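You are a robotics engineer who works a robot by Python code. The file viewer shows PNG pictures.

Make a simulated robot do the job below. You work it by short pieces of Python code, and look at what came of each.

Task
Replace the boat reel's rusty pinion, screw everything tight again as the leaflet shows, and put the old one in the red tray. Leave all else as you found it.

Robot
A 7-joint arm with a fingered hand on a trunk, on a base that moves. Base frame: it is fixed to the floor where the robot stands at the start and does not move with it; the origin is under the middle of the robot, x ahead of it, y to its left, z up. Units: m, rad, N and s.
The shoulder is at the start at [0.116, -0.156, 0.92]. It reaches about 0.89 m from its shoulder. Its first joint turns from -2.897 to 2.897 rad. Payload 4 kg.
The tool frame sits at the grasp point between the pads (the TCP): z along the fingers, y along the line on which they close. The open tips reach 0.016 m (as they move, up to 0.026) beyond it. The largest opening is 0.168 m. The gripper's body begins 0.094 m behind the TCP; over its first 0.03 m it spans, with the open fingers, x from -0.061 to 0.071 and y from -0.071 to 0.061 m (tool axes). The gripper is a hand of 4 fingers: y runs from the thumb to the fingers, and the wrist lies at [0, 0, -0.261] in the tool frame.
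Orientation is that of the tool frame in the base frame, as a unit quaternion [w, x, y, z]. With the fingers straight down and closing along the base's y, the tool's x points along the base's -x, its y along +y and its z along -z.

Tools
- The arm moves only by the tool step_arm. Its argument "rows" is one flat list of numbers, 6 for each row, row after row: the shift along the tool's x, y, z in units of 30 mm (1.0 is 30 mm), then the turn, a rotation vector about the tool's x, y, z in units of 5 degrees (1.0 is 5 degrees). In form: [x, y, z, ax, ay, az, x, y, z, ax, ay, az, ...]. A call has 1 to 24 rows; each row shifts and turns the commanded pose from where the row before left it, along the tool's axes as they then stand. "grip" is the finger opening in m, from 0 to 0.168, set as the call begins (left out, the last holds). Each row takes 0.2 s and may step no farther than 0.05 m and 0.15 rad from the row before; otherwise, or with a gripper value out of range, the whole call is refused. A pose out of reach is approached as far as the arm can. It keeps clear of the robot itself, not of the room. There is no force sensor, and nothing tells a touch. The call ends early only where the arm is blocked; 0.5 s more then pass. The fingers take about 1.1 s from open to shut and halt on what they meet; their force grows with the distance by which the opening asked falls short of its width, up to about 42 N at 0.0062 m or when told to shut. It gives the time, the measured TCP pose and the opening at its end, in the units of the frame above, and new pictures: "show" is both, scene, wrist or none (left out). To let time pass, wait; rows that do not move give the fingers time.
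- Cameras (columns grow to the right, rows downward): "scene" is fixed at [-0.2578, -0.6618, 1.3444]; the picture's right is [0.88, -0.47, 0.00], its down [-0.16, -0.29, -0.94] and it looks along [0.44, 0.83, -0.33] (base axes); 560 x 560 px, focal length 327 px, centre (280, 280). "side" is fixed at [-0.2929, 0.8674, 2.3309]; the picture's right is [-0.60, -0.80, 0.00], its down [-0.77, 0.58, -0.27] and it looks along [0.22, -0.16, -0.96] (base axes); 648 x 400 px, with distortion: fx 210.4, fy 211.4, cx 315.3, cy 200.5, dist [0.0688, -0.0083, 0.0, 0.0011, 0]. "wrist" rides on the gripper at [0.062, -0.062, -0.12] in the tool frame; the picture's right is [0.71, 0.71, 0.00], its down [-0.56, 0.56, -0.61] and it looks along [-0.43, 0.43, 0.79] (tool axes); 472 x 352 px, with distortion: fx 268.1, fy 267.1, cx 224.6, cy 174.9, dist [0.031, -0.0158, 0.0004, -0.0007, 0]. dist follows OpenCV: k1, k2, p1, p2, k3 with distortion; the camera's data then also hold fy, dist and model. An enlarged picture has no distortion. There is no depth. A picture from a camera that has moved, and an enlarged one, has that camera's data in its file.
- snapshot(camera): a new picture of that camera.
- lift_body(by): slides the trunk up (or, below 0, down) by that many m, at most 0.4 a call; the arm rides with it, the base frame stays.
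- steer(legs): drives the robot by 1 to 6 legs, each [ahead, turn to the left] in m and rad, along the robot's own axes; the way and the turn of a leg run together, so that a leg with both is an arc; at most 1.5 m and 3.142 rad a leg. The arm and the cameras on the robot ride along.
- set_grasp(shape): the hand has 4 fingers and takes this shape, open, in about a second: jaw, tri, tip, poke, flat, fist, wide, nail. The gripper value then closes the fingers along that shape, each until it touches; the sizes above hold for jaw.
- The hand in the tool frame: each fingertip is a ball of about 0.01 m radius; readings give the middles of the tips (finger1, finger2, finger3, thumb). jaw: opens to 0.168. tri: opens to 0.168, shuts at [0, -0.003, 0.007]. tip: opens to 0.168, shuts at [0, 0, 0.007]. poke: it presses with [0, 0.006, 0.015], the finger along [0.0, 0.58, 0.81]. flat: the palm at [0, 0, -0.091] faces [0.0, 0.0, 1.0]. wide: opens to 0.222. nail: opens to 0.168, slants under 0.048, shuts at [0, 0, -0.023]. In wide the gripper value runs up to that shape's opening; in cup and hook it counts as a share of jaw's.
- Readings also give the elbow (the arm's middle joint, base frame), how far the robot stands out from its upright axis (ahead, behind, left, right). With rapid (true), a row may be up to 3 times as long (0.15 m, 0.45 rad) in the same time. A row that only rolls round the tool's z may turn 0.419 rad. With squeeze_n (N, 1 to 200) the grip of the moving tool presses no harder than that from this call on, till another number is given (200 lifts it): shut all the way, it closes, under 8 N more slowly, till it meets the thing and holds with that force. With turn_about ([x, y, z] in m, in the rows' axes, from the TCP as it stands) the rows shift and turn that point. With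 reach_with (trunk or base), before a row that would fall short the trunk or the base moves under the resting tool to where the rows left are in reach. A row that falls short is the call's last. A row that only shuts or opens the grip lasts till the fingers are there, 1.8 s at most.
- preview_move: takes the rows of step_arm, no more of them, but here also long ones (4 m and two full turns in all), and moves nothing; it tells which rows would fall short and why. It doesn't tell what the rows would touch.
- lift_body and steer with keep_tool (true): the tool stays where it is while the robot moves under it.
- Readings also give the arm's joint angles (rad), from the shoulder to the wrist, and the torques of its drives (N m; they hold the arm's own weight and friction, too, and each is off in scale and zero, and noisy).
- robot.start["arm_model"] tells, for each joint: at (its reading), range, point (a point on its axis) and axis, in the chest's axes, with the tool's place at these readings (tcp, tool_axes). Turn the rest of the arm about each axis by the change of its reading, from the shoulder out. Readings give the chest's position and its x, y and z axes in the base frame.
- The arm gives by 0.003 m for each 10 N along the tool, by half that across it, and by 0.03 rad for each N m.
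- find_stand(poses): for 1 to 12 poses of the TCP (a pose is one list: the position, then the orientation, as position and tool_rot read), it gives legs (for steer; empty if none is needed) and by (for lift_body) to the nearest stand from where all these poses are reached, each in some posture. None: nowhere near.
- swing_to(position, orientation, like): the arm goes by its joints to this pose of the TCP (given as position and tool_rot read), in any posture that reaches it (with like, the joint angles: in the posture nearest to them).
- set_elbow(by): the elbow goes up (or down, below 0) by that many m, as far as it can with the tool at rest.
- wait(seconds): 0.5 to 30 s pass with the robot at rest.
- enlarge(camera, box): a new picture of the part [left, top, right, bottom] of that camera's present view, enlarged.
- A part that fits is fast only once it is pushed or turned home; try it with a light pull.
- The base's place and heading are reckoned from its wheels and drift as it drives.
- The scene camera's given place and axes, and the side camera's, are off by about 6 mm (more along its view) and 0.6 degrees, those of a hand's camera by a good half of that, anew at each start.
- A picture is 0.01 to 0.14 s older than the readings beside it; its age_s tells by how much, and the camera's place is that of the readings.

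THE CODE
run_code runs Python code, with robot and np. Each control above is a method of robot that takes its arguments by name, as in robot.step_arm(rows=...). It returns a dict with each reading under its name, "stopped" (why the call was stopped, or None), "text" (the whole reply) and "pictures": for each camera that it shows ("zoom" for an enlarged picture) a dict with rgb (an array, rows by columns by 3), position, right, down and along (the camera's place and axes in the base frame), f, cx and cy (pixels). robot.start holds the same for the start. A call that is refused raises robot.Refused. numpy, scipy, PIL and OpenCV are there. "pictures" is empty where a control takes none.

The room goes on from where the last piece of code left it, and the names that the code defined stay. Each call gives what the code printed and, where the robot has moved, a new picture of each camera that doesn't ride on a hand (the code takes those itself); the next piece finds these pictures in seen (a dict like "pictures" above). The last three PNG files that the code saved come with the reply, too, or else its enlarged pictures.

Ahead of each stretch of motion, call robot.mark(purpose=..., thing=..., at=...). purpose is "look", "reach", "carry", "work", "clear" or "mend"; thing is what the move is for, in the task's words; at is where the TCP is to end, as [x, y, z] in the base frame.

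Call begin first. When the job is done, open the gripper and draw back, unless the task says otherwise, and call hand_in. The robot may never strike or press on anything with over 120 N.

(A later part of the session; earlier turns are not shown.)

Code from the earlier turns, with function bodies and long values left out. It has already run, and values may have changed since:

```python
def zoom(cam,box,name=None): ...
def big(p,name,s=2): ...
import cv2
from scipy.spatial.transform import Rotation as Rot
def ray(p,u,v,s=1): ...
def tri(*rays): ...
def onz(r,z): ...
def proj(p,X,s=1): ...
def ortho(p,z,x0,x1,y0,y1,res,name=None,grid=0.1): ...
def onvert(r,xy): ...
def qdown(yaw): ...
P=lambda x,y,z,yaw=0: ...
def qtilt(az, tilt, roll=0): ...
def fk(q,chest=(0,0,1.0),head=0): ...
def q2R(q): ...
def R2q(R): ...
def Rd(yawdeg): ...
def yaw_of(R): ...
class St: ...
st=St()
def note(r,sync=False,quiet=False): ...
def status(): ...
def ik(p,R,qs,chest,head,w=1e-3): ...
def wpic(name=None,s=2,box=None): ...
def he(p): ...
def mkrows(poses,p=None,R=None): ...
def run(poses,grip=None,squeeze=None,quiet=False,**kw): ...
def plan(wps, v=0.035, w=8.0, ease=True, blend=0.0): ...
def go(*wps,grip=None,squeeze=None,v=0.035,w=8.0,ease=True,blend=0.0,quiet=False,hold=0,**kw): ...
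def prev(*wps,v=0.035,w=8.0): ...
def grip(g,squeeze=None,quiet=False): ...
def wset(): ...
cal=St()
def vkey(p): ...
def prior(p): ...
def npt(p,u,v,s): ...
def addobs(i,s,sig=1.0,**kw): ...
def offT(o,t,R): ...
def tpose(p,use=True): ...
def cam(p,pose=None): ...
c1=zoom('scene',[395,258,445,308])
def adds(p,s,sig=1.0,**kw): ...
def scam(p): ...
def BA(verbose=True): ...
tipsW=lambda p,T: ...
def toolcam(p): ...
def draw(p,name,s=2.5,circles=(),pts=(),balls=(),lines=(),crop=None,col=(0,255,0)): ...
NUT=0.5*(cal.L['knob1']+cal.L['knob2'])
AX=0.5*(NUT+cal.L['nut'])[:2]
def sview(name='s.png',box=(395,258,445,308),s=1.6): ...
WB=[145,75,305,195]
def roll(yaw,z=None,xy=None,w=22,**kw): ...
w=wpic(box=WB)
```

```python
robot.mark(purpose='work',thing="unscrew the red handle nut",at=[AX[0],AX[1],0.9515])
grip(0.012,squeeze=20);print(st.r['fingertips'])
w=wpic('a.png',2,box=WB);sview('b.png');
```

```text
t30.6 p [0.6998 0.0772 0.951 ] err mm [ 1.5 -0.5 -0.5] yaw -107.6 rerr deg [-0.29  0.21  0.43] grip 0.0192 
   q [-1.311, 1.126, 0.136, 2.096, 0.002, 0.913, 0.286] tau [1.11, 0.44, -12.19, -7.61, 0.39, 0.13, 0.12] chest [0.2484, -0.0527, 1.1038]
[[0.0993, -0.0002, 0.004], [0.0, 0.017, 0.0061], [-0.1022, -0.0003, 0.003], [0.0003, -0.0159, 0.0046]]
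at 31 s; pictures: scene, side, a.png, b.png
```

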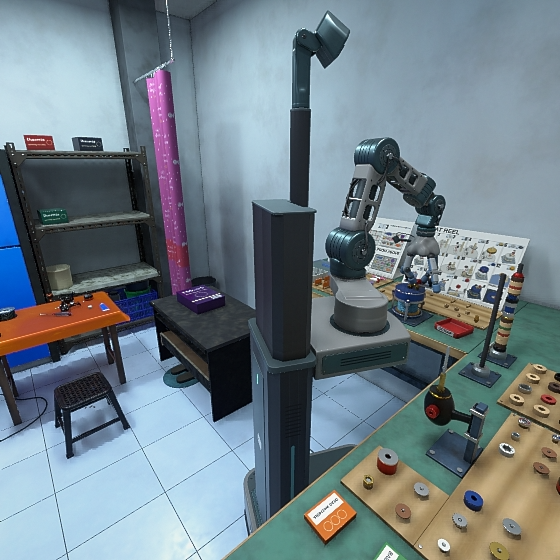

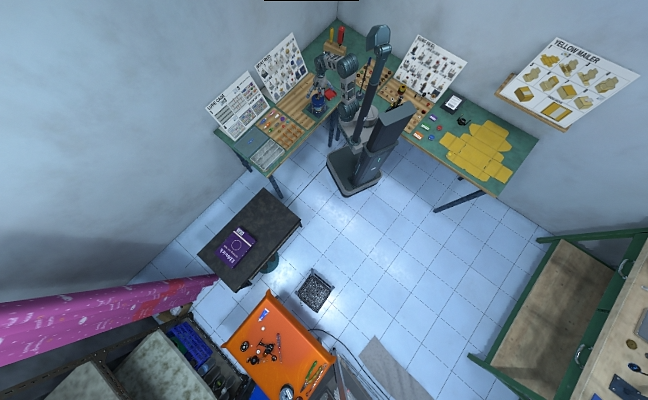

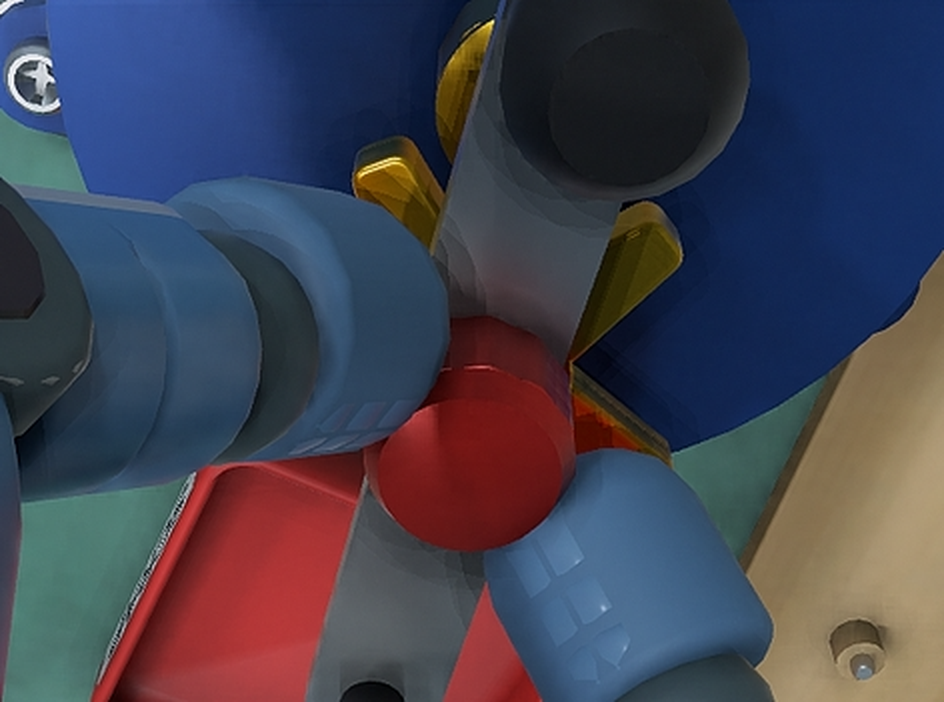

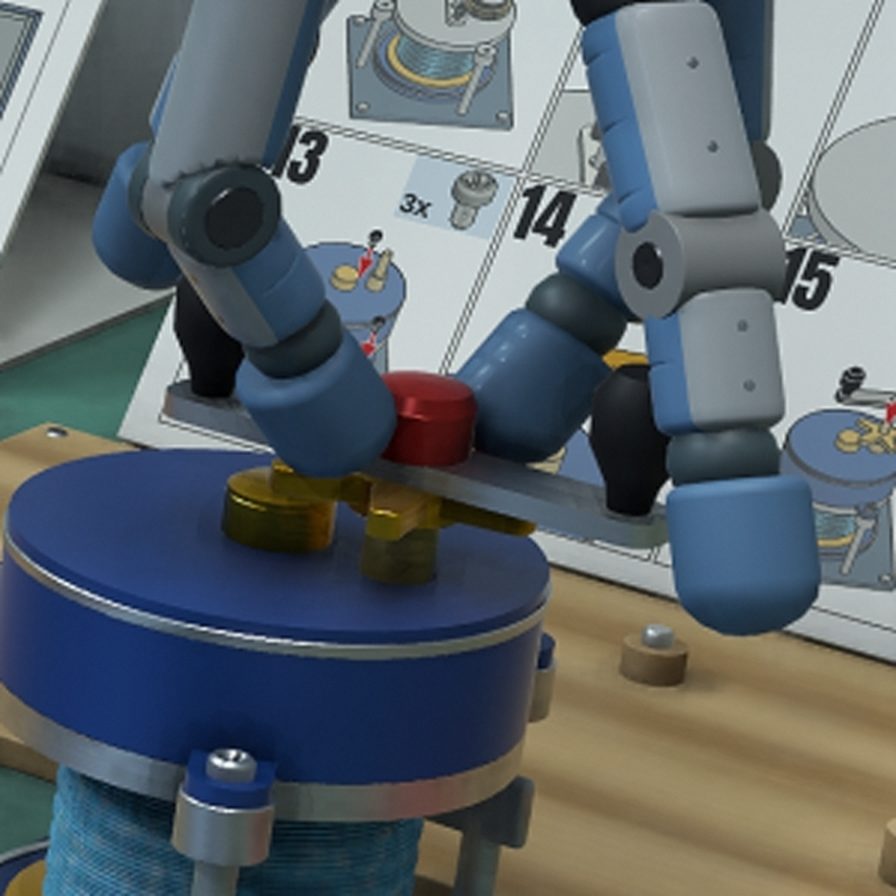

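```python
roll(-44,w=14);print(st.r['fingertips'])
w=wpic('a.png',2,box=WB);sview('b.png');
```

```text
t32.2 p [0.7002 0.0774 0.9511] err mm [ 1.9 -0.3 -0.4] yaw -44.0 rerr deg [-0.17  0.19 -0.05] grip 0.0192 
   q [-1.253, 1.054, 0.11, 2.129, 0.002, 0.906, -0.81] tau [0.87, -0.93, -12.21, -8.13, -0.3, -0.22, -0.02] chest [0.2481, -0.0529, 1.1038]
[[0.0965, 0.0006, 0.0055], [-0.0004, 0.0162, 0.006], [-0.0969, -0.0006, 0.0053], [0.0003, -0.0159, 0.0046]]
at 32 s; pictures: scene, side, a.png, b.png
```

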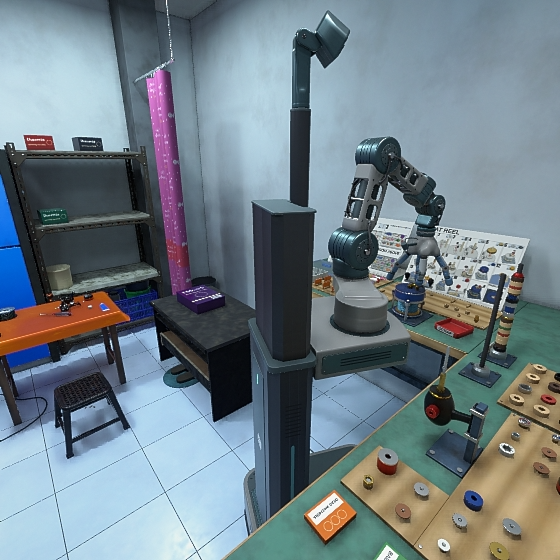

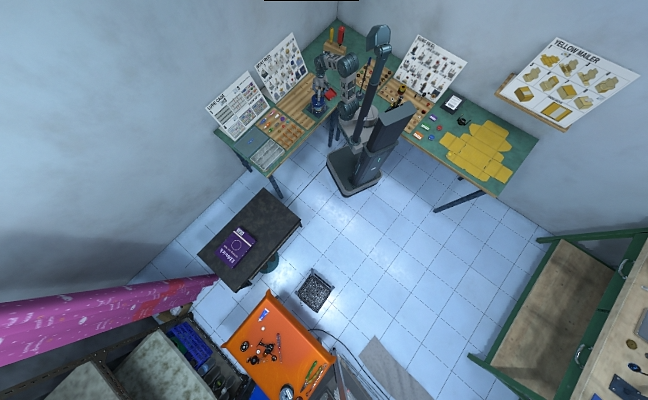

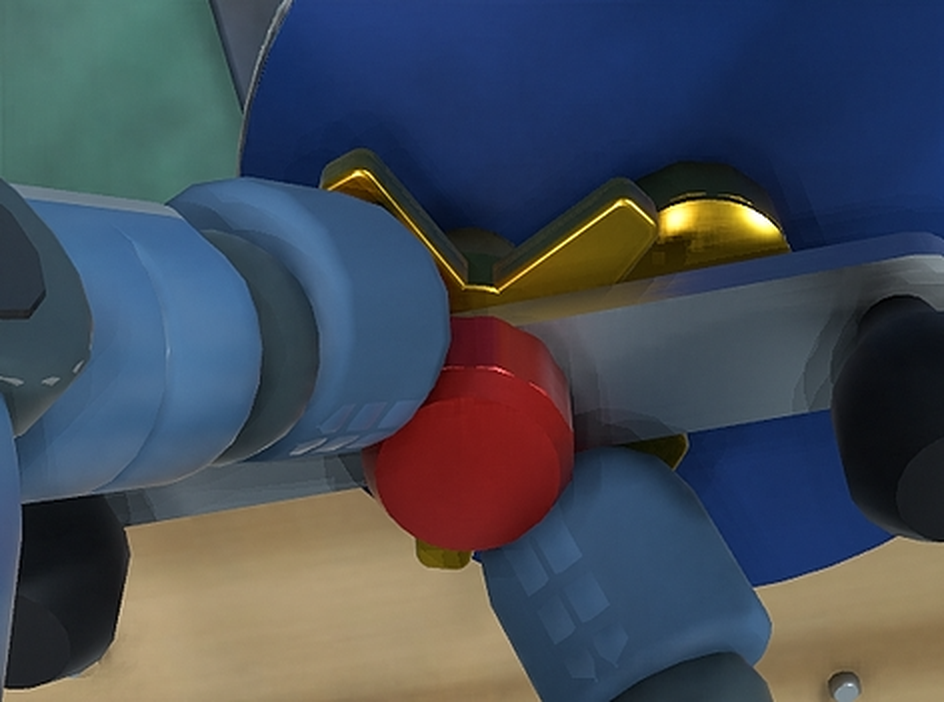

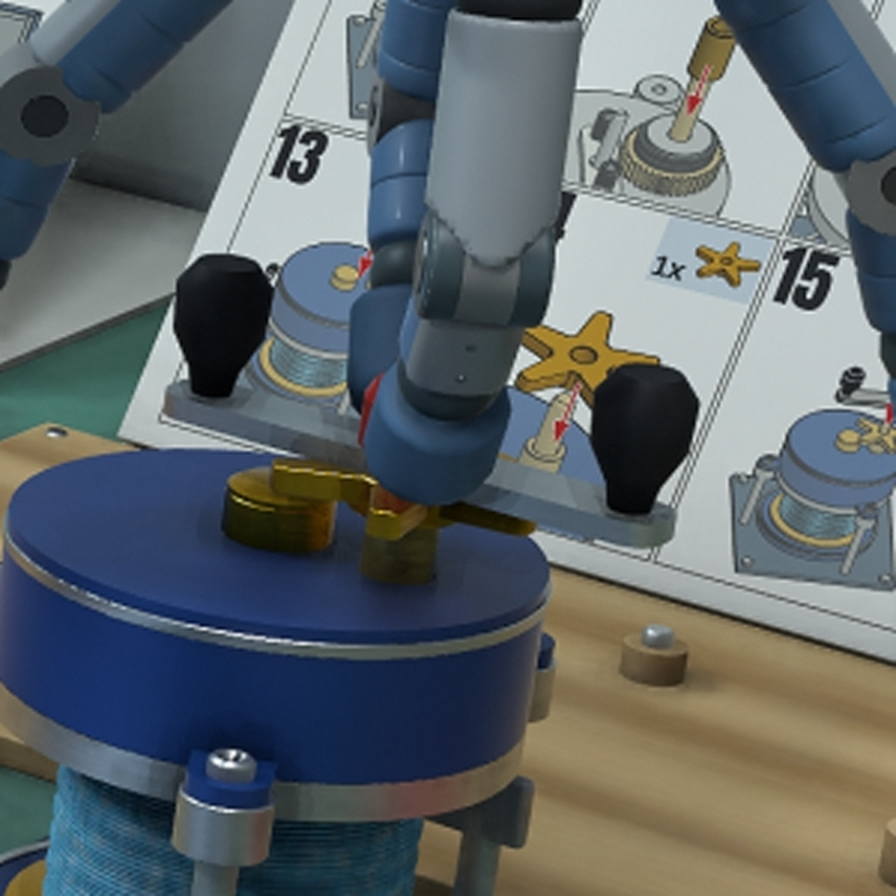

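```python
def redtop(p,xy):
    # height of the red nut's top/bottom silhouette on its axis column, relative measure
    zs=np.arange(0.925,0.985,0.00005);uv=proj(p,np.c_[np.full(len(zs),xy[0]),np.full(len(zs),xy[1]),zs]).astype(np.float32)
    v=np.mean([cv2.remap(p['rgb'],uv[None,:,0]+k,uv[None,:,1],cv2.INTER_LINEAR)[0].astype(float) for k in (-4,-2,0,2,4)],0)
    m=(v[:,0]-np.maximum(v[:,1],v[:,2]))>35;idx=np.where(m)[0]
    if not len(idx): return None
    segs=np.split(idx,np.where(np.diff(idx)>10)[0]+1);sg=max(segs,key=len)
    return round(zs[sg[0]],5),round(zs[sg[-1]],5)
print('ref',redtop(scam(c1),AX))
zc=0.9515;turned=64
for k in range(3):
    grip(0.028,quiet=True);roll(-112,z=zc,quiet=True)
    s_=sview('b.png');print(turned,redtop(s_,AX))
    grip(0.012,squeeze=20,quiet=True);roll(-43,z=zc+0.0003,w=18);print(st.r['fingertips']);turned+=69;zc+=0.0002
w=wpic('a.png',2,box=WB)
```

```text
ref (np.float64(0.93545), np.float64(0.9539))
64 (np.float64(0.9357), np.float64(0.9546))
t39.4 p [0.6993 0.0763 0.9516] err mm [ 1.  -1.4 -0.2] yaw -42.8 rerr deg [0.08 0.21 0.18] grip 0.0188 
   q [-1.241, 1.04, 0.101, 2.133, 0.0, 0.911, -0.827] tau [0.73, -1.05, -10.8, -7.66, -0.23, -0.29, 0.02] chest [0.2469, -0.0533, 1.1022]
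[[0.0966, 0.0003, 0.0052], [0.0, 0.0157, 0.0055], [-0.0981, -0.0003, 0.0051], [0.0, -0.0158, 0.0039]]
133 (np.float64(0.9359), np.float64(0.95485))
t46.5 p [0.7006 0.0774 0.951 ] err mm [ 2.3 -0.3 -1. ] yaw -42.5 rerr deg [0.23 0.28 0.55] grip 0.0193 
   q [-1.244, 1.049, 0.103, 2.135, -0.007, 0.908, -0.833] tau [2.08, 0.25, -12.46, -8.03, 0.56, -0.09, 0.02] chest [0.248, -0.0522, 1.1047]
[[0.0988, 0.0, 0.0053], [-0.0004, 0.0171, 0.0066], [-0.0962, -0.0007, 0.0051], [0.0002, -0.018, 0.005]]
202 (np.float64(0.936), np.float64(0.95505))
t53.4 p [0.698  0.0783 0.9515] err mm [-0.3  0.6 -0.7] yaw -42.3 rerr deg [0.08 0.21 0.69] grip 0.0196 
   q [-1.241, 1.042, 0.101, 2.136, -0.002, 0.906, -0.834] tau [2.49, 0.83, -13.04, -9.31, 0.8, -0.49, -0.02] chest [0.2471, -0.0526, 1.1043]
[[0.0987, 0.0006, 0.0049], [-0.0001, 0.0168, 0.0064], [-0.0973, 0.0001, 0.0052], [0.0, -0.0168, 0.0046]]
at 53 s; pictures: scene, side, b.png, a.png
```

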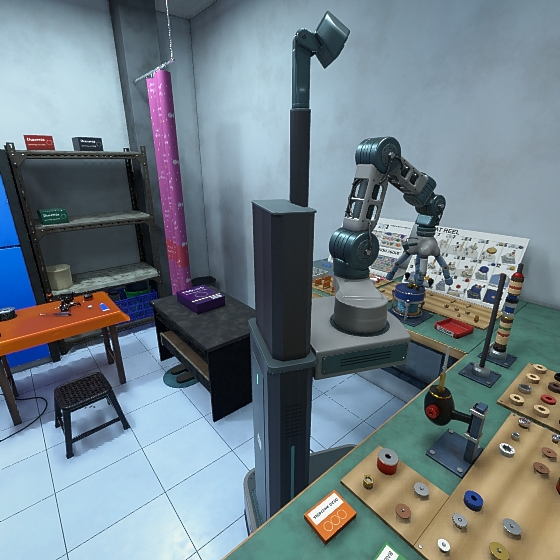

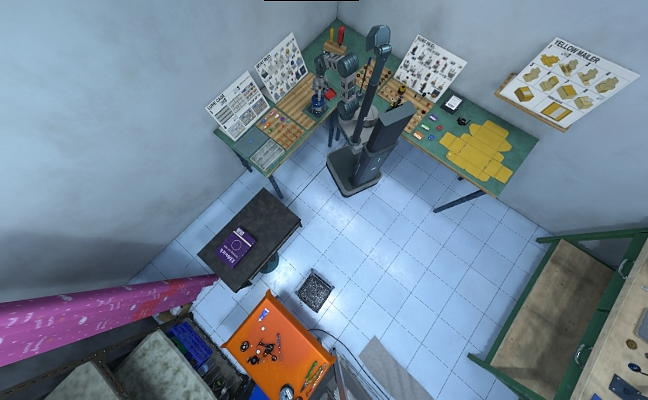

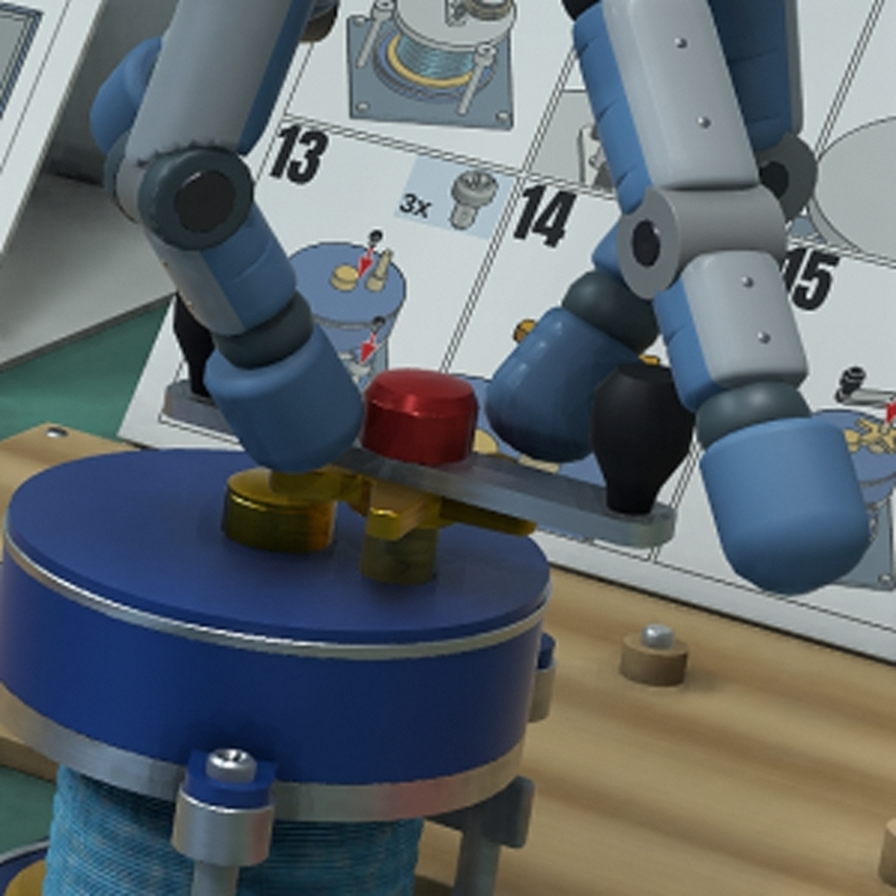

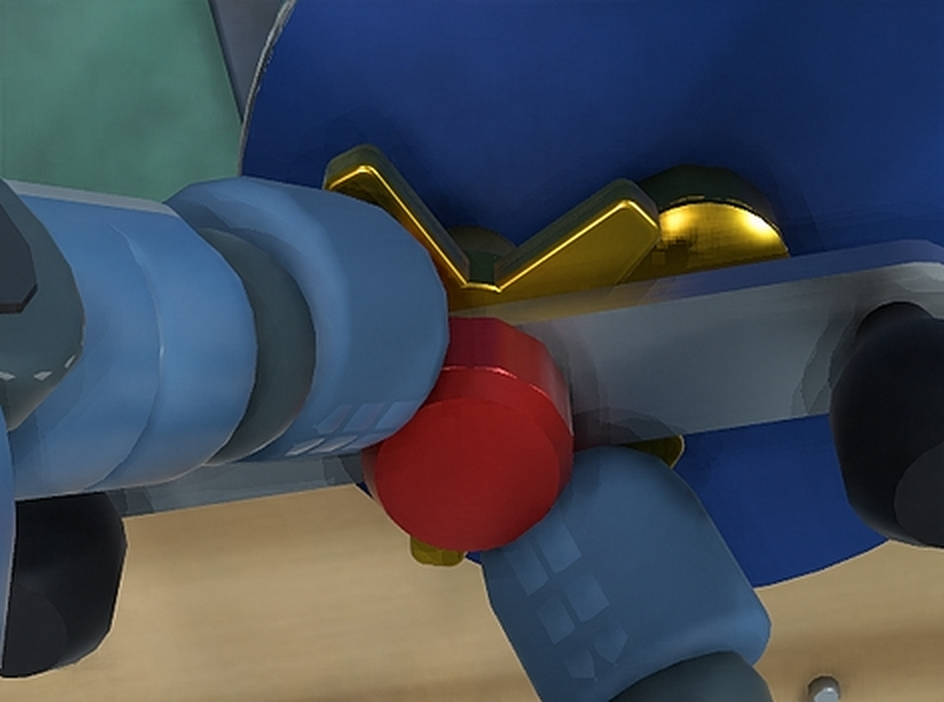

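```python
def seq(Q,grip=None,squeeze=None,quiet=False,**kw):
    Q=np.array(Q,float);r=run([(a[:3].copy(),Rd(a[3])) for a in Q],grip,squeeze,quiet,**kw);st.yaw=float(Q[-1,3]);return r
def stroke(xy,y0,y1,z0,z1,g,squeeze=None,lead=3,w=22,quiet=True):
    cur=np.r_[st.p,st.yaw];a=np.array([xy[0],xy[1],z0,y0]);b=np.array([xy[0],xy[1],z1,y1])
    Q=[cur+(a-cur)*(i+1)/lead+[0,0,2e-5*(-1)**i,0] for i in range(lead)]
    n=int(np.ceil(abs(y1-y0)/w))+1;wt=np.ones(n);wt[0]=wt[-1]=0.5;u=np.cumsum(wt)/wt.sum()
    Q+=[a+(b-a)*x for x in u]
    return seq(Q,g,squeeze,quiet)
left=np.array([-0.6,0.8])*0.004
zc=0.953
for k in range(3):
    stroke(AX,st.yaw,-121,zc,zc,0.028,lead=1)
    s_=sview('b.png');a_=redtop(s_,AX+np.array([0.6,-0.8])*0.002)
    stroke(AX,-121,-33,zc,zc+0.0015,0.012,squeeze=12,quiet=False);print(st.r['fingertips']);
    s_=sview('c.png');print(turned,a_,redtop(s_,AX+left));turned+=88;zc+=0.0003
w=wpic('a.png',2,box=WB)
```

```text
t59.1 p [0.7001 0.0769 0.9546] err mm [ 1.8 -0.8  0.1] yaw -32.6 rerr deg [0.14 0.08 0.37] grip 0.0196 
   q [-1.262, 1.072, 0.106, 2.117, -0.005, 0.918, -1.011] tau [0.73, 0.11, -11.18, -6.44, 0.39, 0.71, 0.0] chest [0.2476, -0.0531, 1.1041]
[[0.097, 0.0004, 0.0048], [-0.0005, 0.0166, 0.0053], [-0.1089, -0.0004, -0.0014], [0.0007, -0.0166, 0.0059]]
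271 (np.float64(0.93605), np.float64(0.9551)) (np.float64(0.9473), np.float64(0.955))
t63.8 p [0.6982 0.0775 0.955 ] err mm [-0.1 -0.2  0.2] yaw -32.5 rerr deg [ 0.19 -0.17  0.48] grip 0.0203 
   q [-1.229, 1.03, 0.08, 2.147, -0.005, 0.911, -1.002] tau [0.91, 0.41, -9.87, -6.49, 0.46, 0.67, 0.04] chest [0.2473, -0.0529, 1.104]
[[0.1018, -0.0003, 0.0026], [-0.001, 0.0166, 0.0059], [-0.0988, 0.0008, 0.004], [0.0002, -0.0171, 0.0062]]
359 (np.float64(0.93615), np.float64(0.9552)) (np.float64(0.95095), np.float64(0.9553))
t68.2 p [0.6996 0.0768 0.958 ] err mm [ 1.3 -0.9  2.9] yaw -32.4 rerr deg [-0.04  0.25  0.59] grip 0.0194 
   q [-1.267, 1.073, 0.106, 2.108, -0.002, 0.93, -1.014] tau [1.22, -0.17, -9.34, -6.29, 0.16, -0.22, -0.01] chest [0.2465, -0.0536, 1.106]
[[0.0978, 0.0003, 0.0043], [0.0, 0.0158, 0.0053], [-0.0986, 0.0001, 0.0049], [0.0005, -0.0153, 0.006]]
447 (np.float64(0.93605), np.float64(0.95545)) (np.float64(0.93735), np.float64(0.93925))
at 68 s; pictures: scene, side, b.png, c.png, a.png
```

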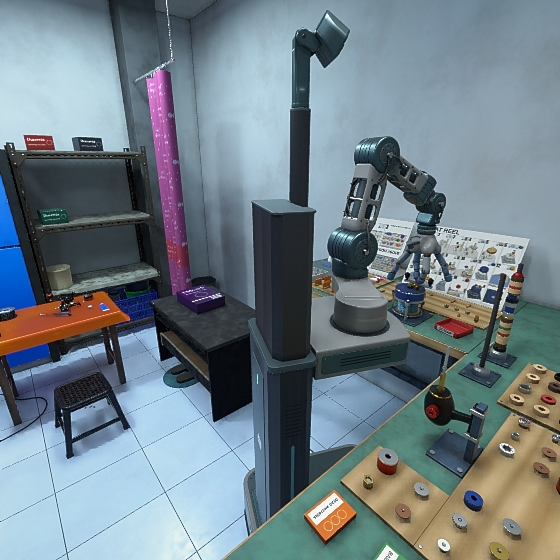

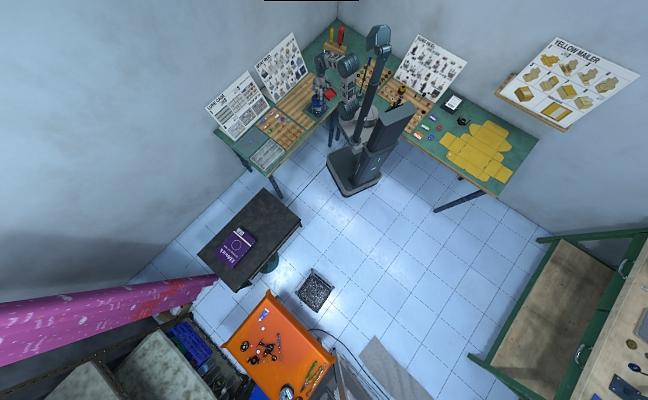

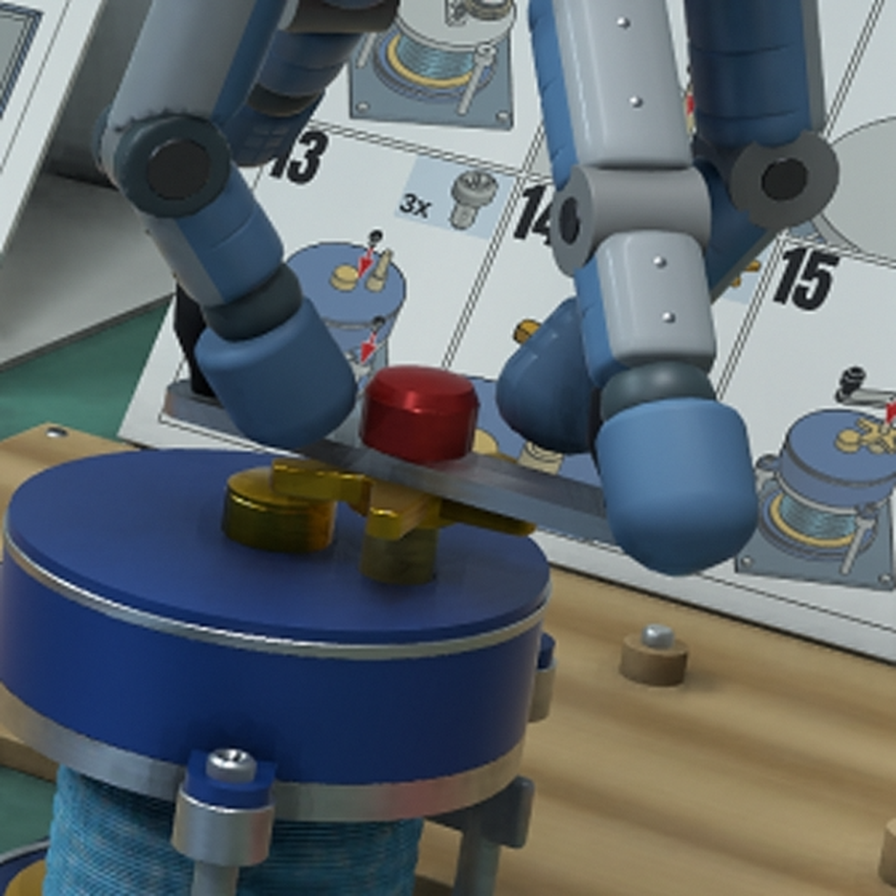

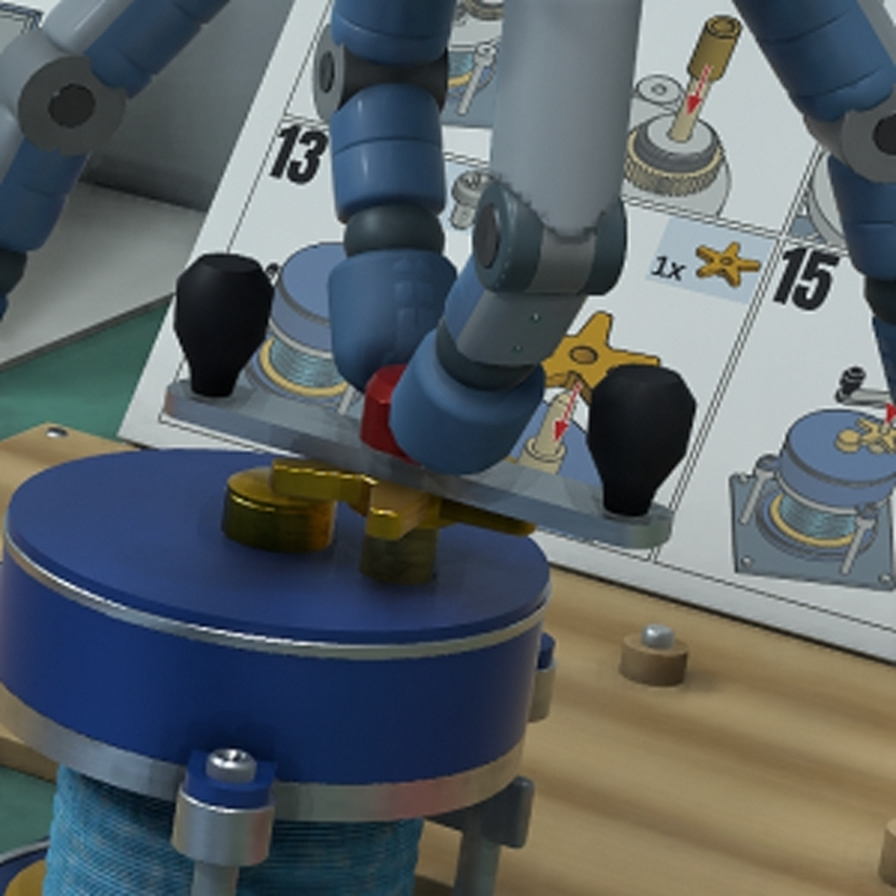

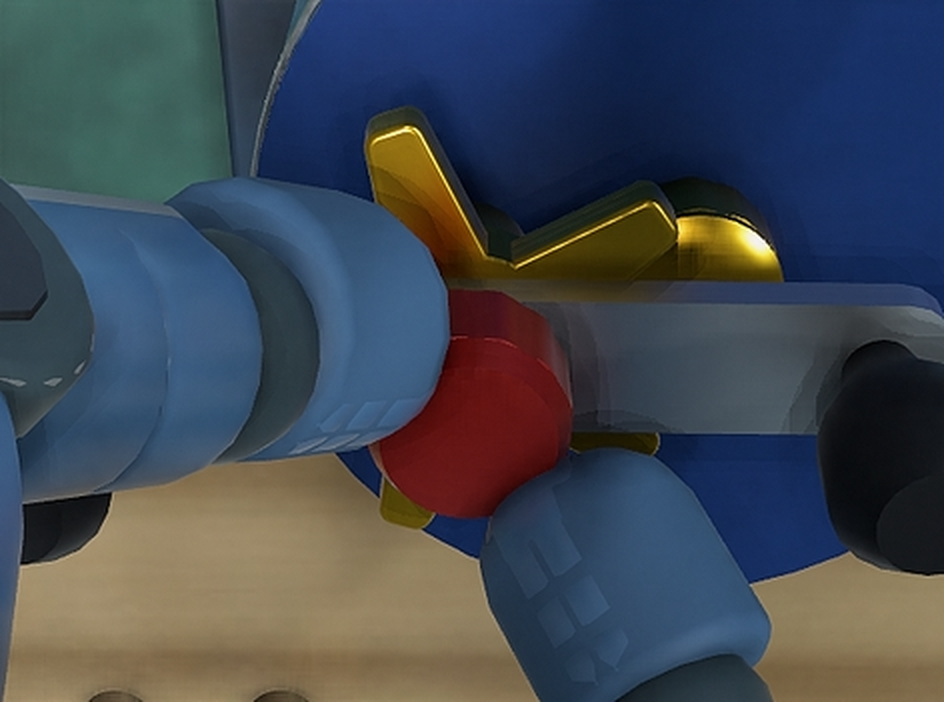

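```python
seq([[AX[0],AX[1],0.957,-33],[AX[0],AX[1],0.966,-33],[AX[0],AX[1],0.976,-45]],grip=0.028,quiet=True)
go((AX[0],AX[1],0.978,-100),(AX[0],AX[1],0.978,-230),(AX[0],AX[1],0.974,-258),grip=0.003,w=8.4,squeeze=20,quiet=False) if False else None
Q=plan([(AX[0],AX[1],0.976,-258)],w=22);seq(Q,grip=0.003,squeeze=20);print(st.r['fingertips'])
s_=sview('b.png');print(redtop(s_,AX))
go((AX[0],AX[1],0.9635,-258),v=0.006);print(st.r['fingertips'])
s_=sview('c.png');w=wpic('a.png',2,box=WB)
```

```text
Traceback (most recent call last):
  File "code30", line 1, in <module>
    seq([[AX[0],AX[1],0.957,-33],[AX[0],AX[1],0.966,-33],[AX[0],AX[1],0.976,-45]],grip=0.028,quiet=True)
    ~~~^^^^^^^^^^^^^^^^^^^^^^^^^^^^^^^^^^^^^^^^^^^^^^^^^^^^^^^^^^^^^^^^^^^^^^^^^^^^^^^^^^^^^^^^^^^^^^^^^
  File "code29", line 2, in seq
    Q=np.array(Q,float);r=run([(a[:3].copy(),Rd(a[3])) for a in Q],grip,squeeze,quiet,**kw);st.yaw=float(Q[-1,3]);return r
                          ~~~^^^^^^^^^^^^^^^^^^^^^^^^^^^^^^^^^^^^^^^^^^^^^^^^^^^^^^^^^^^^^^
  File "code16", line 14, in run
    r=robot.step_arm(**a);st.p,st.R=ch[-1][0].copy(),ch[-1][1].copy()
Refused: row 3 steps farther than a row can; nothing moved
at 68 s; pictures: scene, side
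```

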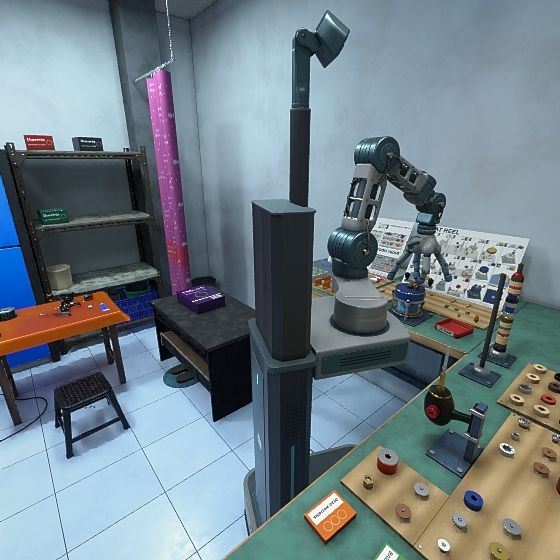

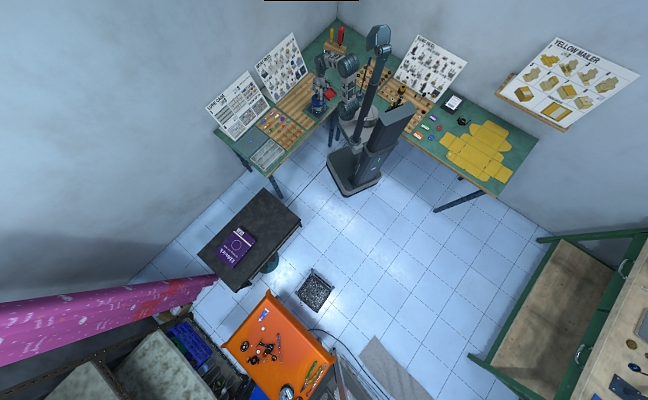

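```python
seq([[AX[0],AX[1],0.956,-33],[AX[0],AX[1],0.966,-37],[AX[0],AX[1],0.976,-45]],grip=0.028,quiet=True)
Q=plan([(AX[0],AX[1],0.976,-258)],w=22);seq(Q,grip=0.003,squeeze=20);print(st.r['fingertips'])
s_=sview('b.png');print(redtop(s_,AX))
go((AX[0],AX[1],0.9635,-258),v=0.006);print(st.r['fingertips'])
s_=sview('c.png');w=wpic('a.png',2,box=WB)
```

```text
t72.7 p [0.6983 0.0781 0.9786] err mm [-0.   0.4  2.6] yaw 101.8 rerr deg [ 0.16  0.02 -0.23] grip 0.0001 
   q [-1.445, 1.286, 0.159, 1.962, -0.007, 1.025, 2.894] tau [0.45, -0.12, -11.13, -6.42, 0.09, 0.01, 0.0] chest [0.2477, -0.053, 1.1034]
[[0.1036, 0.0002, 0.002], [0.0004, 0.0072, 0.0054], [-0.0989, -0.0007, 0.0054], [-0.0002, -0.0054, 0.0058]]
(np.float64(0.9363), np.float64(0.95425))
t73.7 p [0.6993 0.0774 0.9701] err mm [ 1.  -0.3  6.6] yaw 102.1 rerr deg [0.32 0.03 0.09] grip 0.0001 
   q [-1.445, 1.286, 0.175, 1.976, -0.007, 0.991, 2.89] tau [1.13, -0.31, -6.77, -4.01, 0.13, -0.24, 0.1] chest [0.2452, -0.0532, 1.1043]
[[0.0966, 0.0007, 0.0052], [0.0004, 0.0072, 0.0054], [-0.097, -0.0001, 0.005], [-0.0002, -0.0054, 0.0058]]
at 74 s; pictures: scene, side, b.png, c.png, a.png
```

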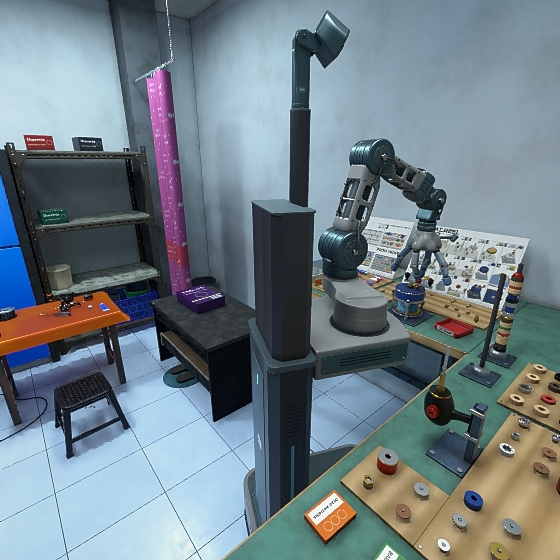

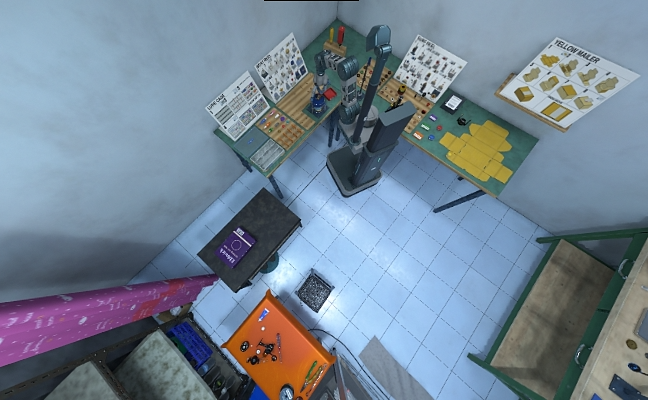

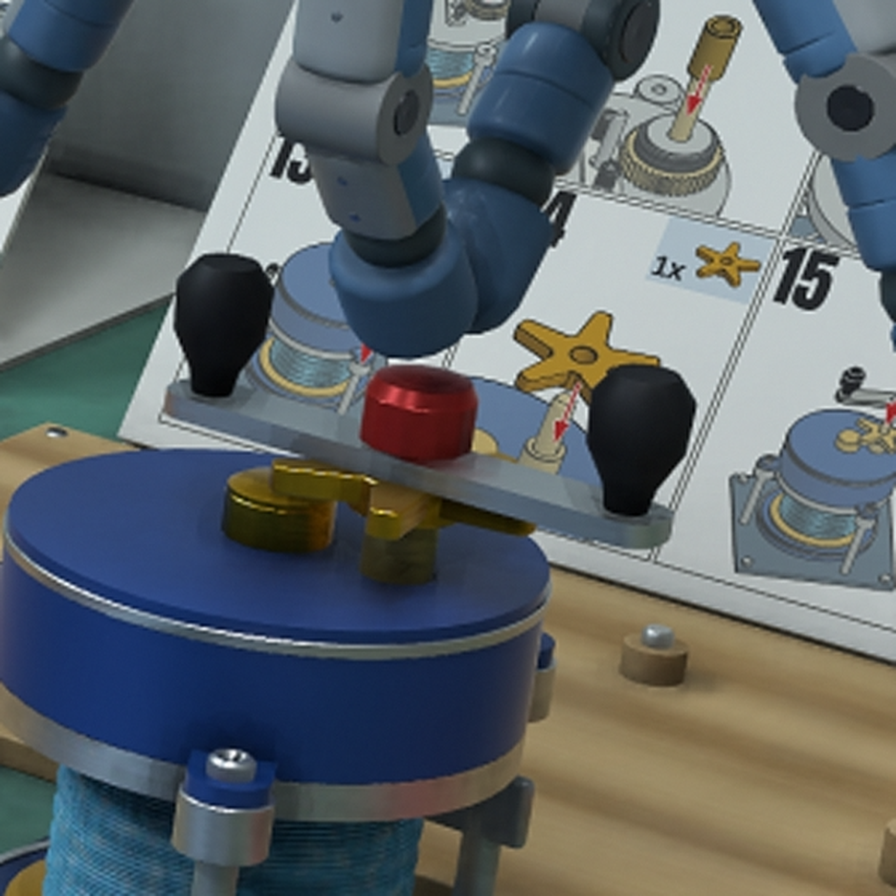

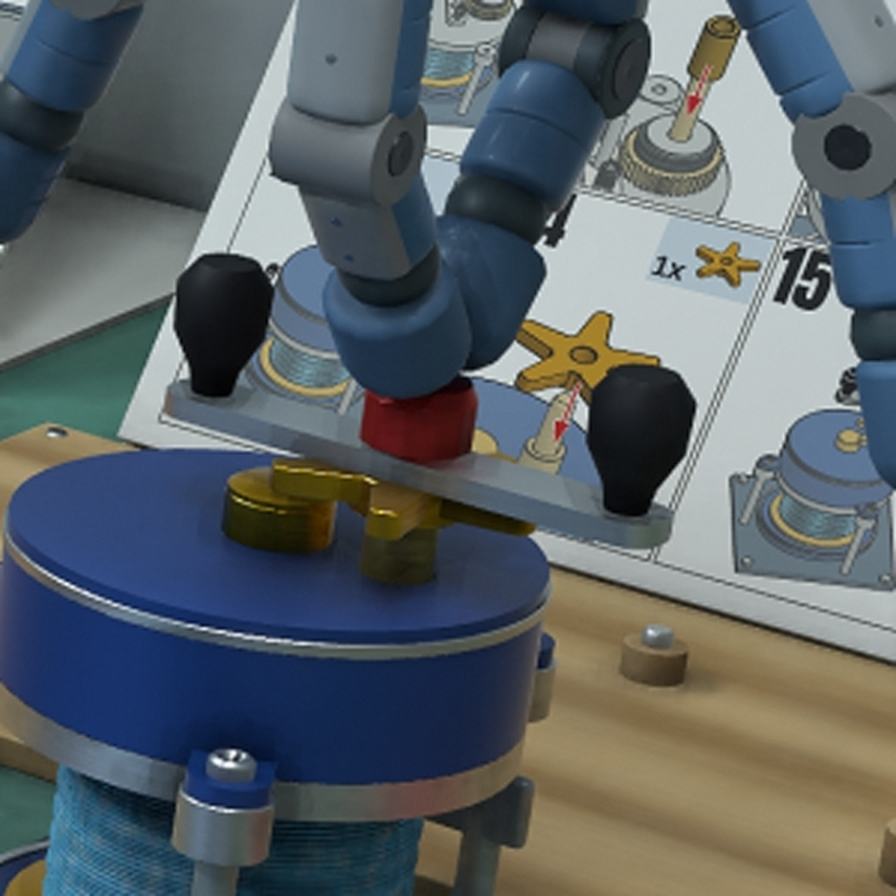

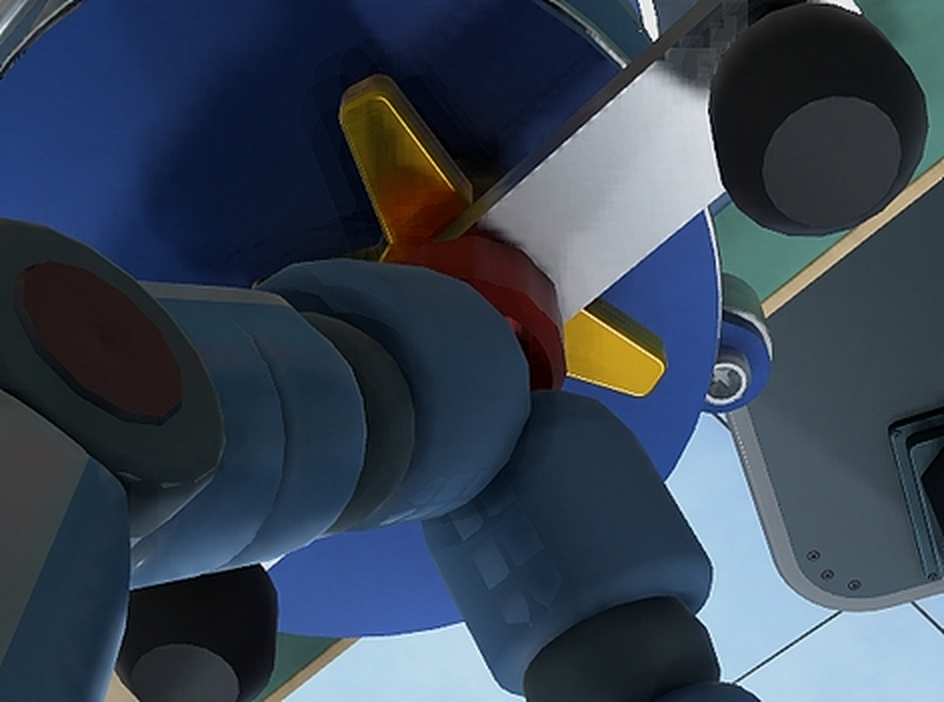

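```python
st.p=st.p+[0,0,0.0026]
roll(75,z=st.p[2]+0.0009,w=20);print(st.r['fingertips'])
s_=sview('c.png');w=wpic('a.png',2,box=WB)
go((AX[0],AX[1],0.978,75),v=0.008)
s_=sview('b.png');print(redtop(s_,AX))
```

```text
t77.7 p [0.6998 0.0786 0.9703] err mm [1.5 0.9 3.3] yaw 75.1 rerr deg [0.   0.   0.14] grip 0.0001 
   q [-1.105, 0.86, 0.005, 2.18, -0.002, 0.96, -2.84] tau [1.85, 0.2, -5.87, -4.16, 0.46, -0.5, 0.02] chest [0.2451, -0.053, 1.1039]
[[0.0966, 0.0007, 0.0052], [0.0004, 0.0072, 0.0054], [-0.097, -0.0001, 0.005], [-0.0002, -0.0054, 0.0058]]
t78.4 p [0.6996 0.0768 0.9782] err mm [ 1.3 -0.9  0.2] yaw 75.0 rerr deg [0.09 0.07 0.05] grip 0.0001 
   q [-1.101, 0.855, -0.014, 2.168, 0.0, 0.99, -2.838] tau [1.42, -0.18, -8.21, -6.64, 0.07, 0.04, 0.02] chest [0.2481, -0.0526, 1.1044]
(np.float64(0.93635), np.float64(0.952))
at 78 s; pictures: scene, side, c.png, a.png, b.png
```

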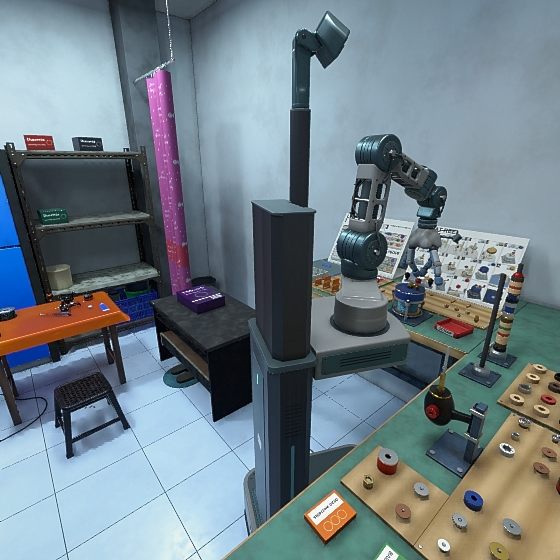

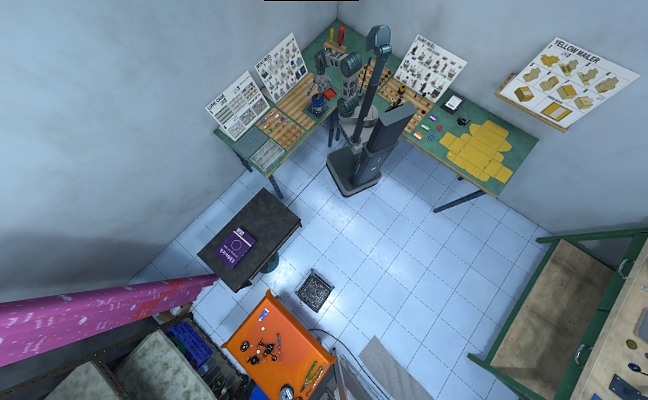

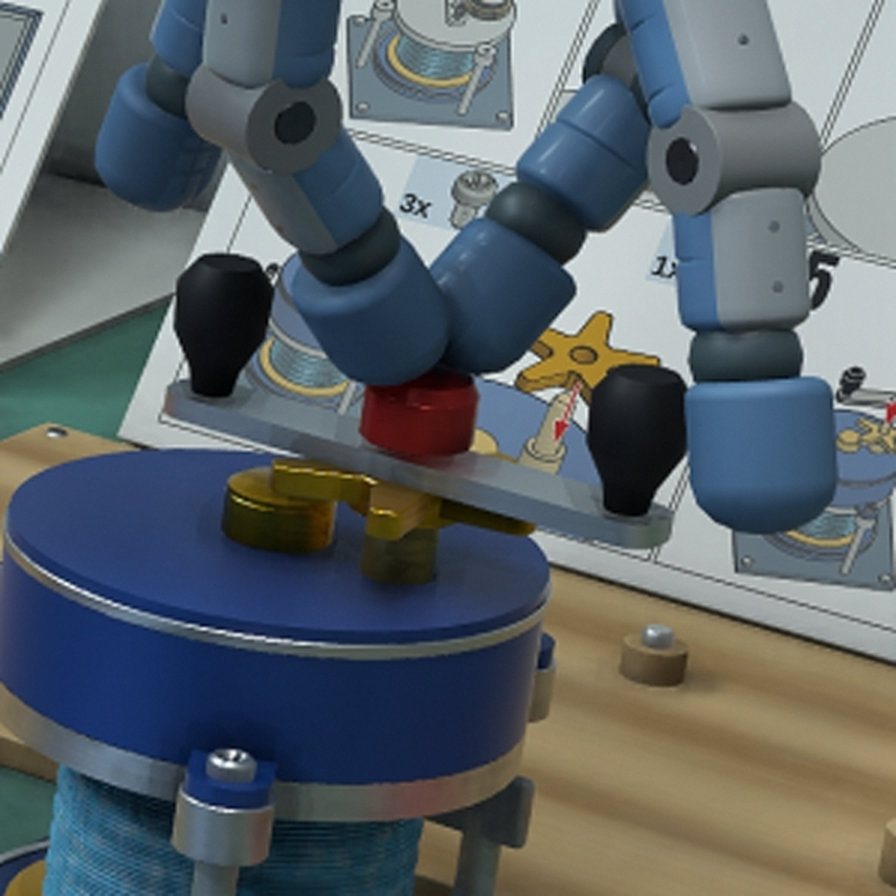

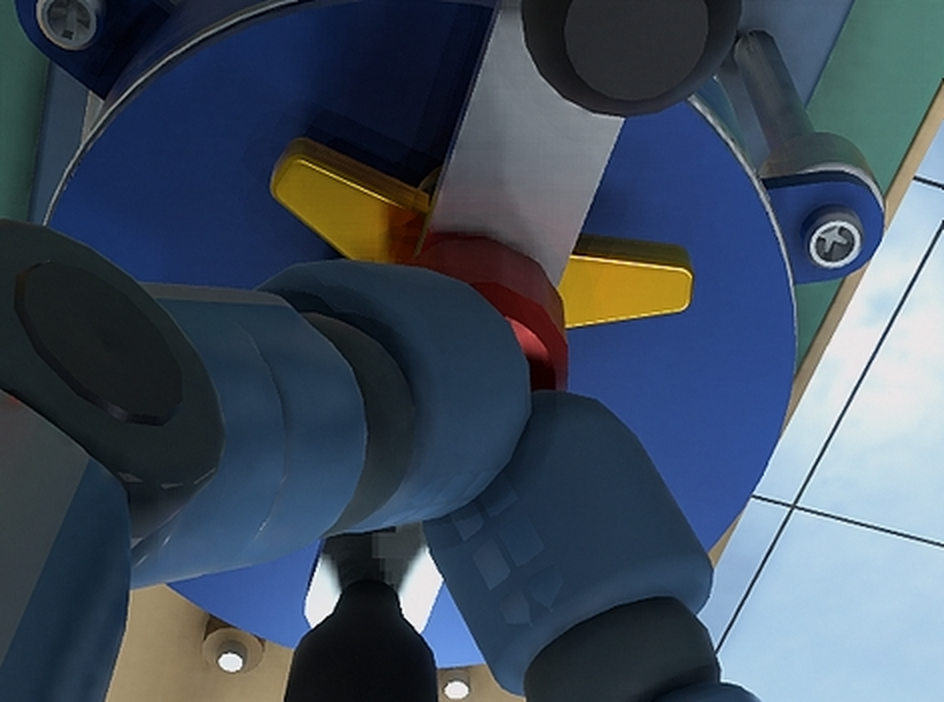

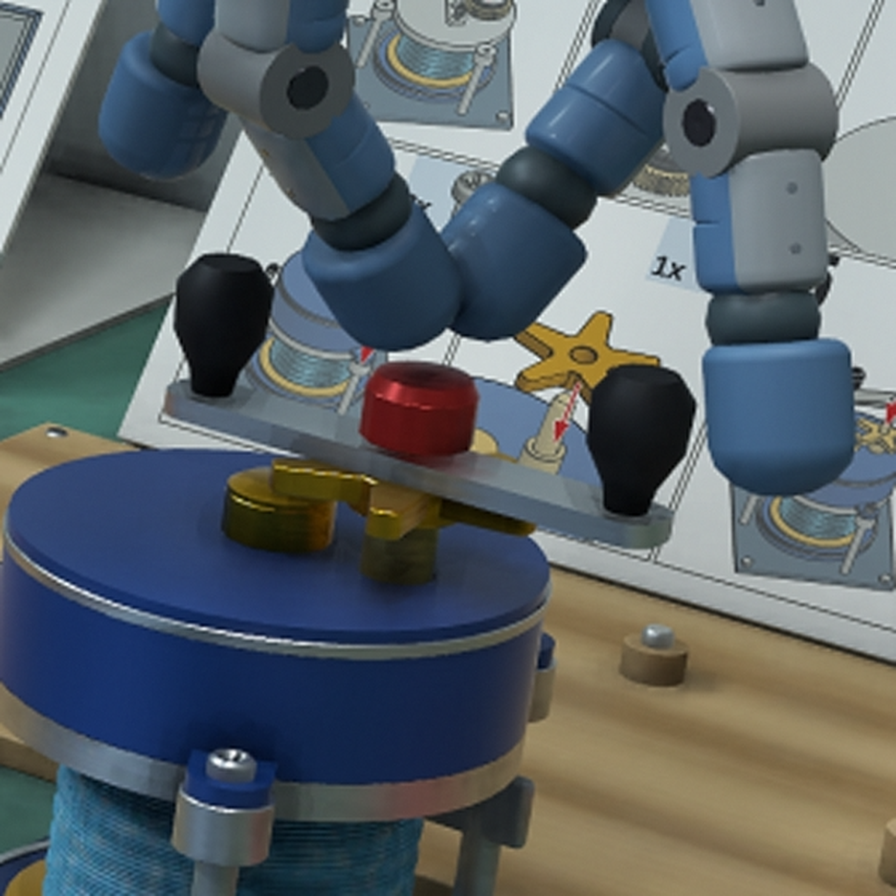

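```python
def prof(p,xy,z0,z1,ch=1,half=6):
    zs=np.arange(z0,z1,0.00002);uv=proj(p,np.c_[np.full(len(zs),xy[0]),np.full(len(zs),xy[1]),zs]).astype(np.float32)
    im=p['rgb'].astype(np.float32)
    return zs,np.mean([cv2.remap(im,uv[None,:,0]+k,uv[None,:,1],cv2.INTER_CUBIC)[0] for k in range(-half,half+1,2)],0)
from scipy.ndimage import gaussian_filter1d as gf
def nutz(p):
    zs,v=prof(p,AX,0.9335,0.947);g=gf(v[:,1]-0.3*v[:,0],12,order=1);lo=zs[np.argmin(g[20:-20])+20]
    zs,v=prof(p,AX,0.952,0.9605);g=gf(v[:,1],12,order=1);hi=zs[np.argmax(g[20:-20])+20]
    return round(lo*1000,2),round(hi*1000,2)
print('ref',nutz(scam(c1)),'now',nutz(s_))
zp=0.9675
def spin(zp,y0=-258,y1=75,dz=0.0008,up=0.0105):
    xy=AX-np.array([0.0007,-0.0002])
    Q=list(plan([(xy[0],xy[1],st.p[2],y0)],w=23.5)) if abs(st.p[0]-xy[0])<3e-4 else [np.r_[xy,st.p[2],st.yaw]]+[np.r_[xy,st.p[2],a[3]] for a in plan([(st.p[0],st.p[1],st.p[2],y0)],w=23.5)]
    Q+=[np.r_[xy,zp+0.004,y0],np.r_[xy,zp,y0]]
    seq(Q,quiet=True)
    Q=list(plan([(xy[0],xy[1],zp+dz,y1)],w=22));seq(Q,quiet=True);e=np.array(st.r['position'])-st.p
    seq([np.r_[xy,zp+0.005,y1],np.r_[xy,zp+up,y1]],quiet=True)
    return e
for k in range(2):
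    e=spin(zp);s_=sview('b.png');print(k,np.round(e*1e3,1),nutz(s_));status();zp+=0.0008
```

```text
ref (np.float64(935.12), np.float64(954.72)) now (np.float64(935.66), np.float64(957.06))
0 [ 1.  -0.4  2.7] (np.float64(935.66), np.float64(957.64))
t87.0 p [0.6999 0.0779 0.9773] err mm [ 2.3  0.  -0.7] yaw 75.1 rerr deg [ 0.16 -0.02  0.14] grip 0.0001 
   q [-1.114, 0.876, -0.01, 2.171, -0.003, 0.979, -2.845] tau [1.05, -0.15, -8.25, -6.55, 0.1, 0.02, -0.01] chest [0.2466, -0.0526, 1.1054]
1 [ 1.8 -0.6  3.5] (np.float64(935.72), np.float64(958.38))
t95.4 p [0.6982 0.0792 0.9787] err mm [ 0.6  1.3 -0.1] yaw 74.9 rerr deg [-0.16  0.02 -0.11] grip 0.0001 
   q [-1.127, 0.887, -0.007, 2.159, 0.002, 0.988, -2.843] tau [1.01, 0.01, -8.56, -6.53, -0.01, -0.1, -0.03] chest [0.2465, -0.0518, 1.1047]
at 95 s; pictures: scene, side, b.png
```

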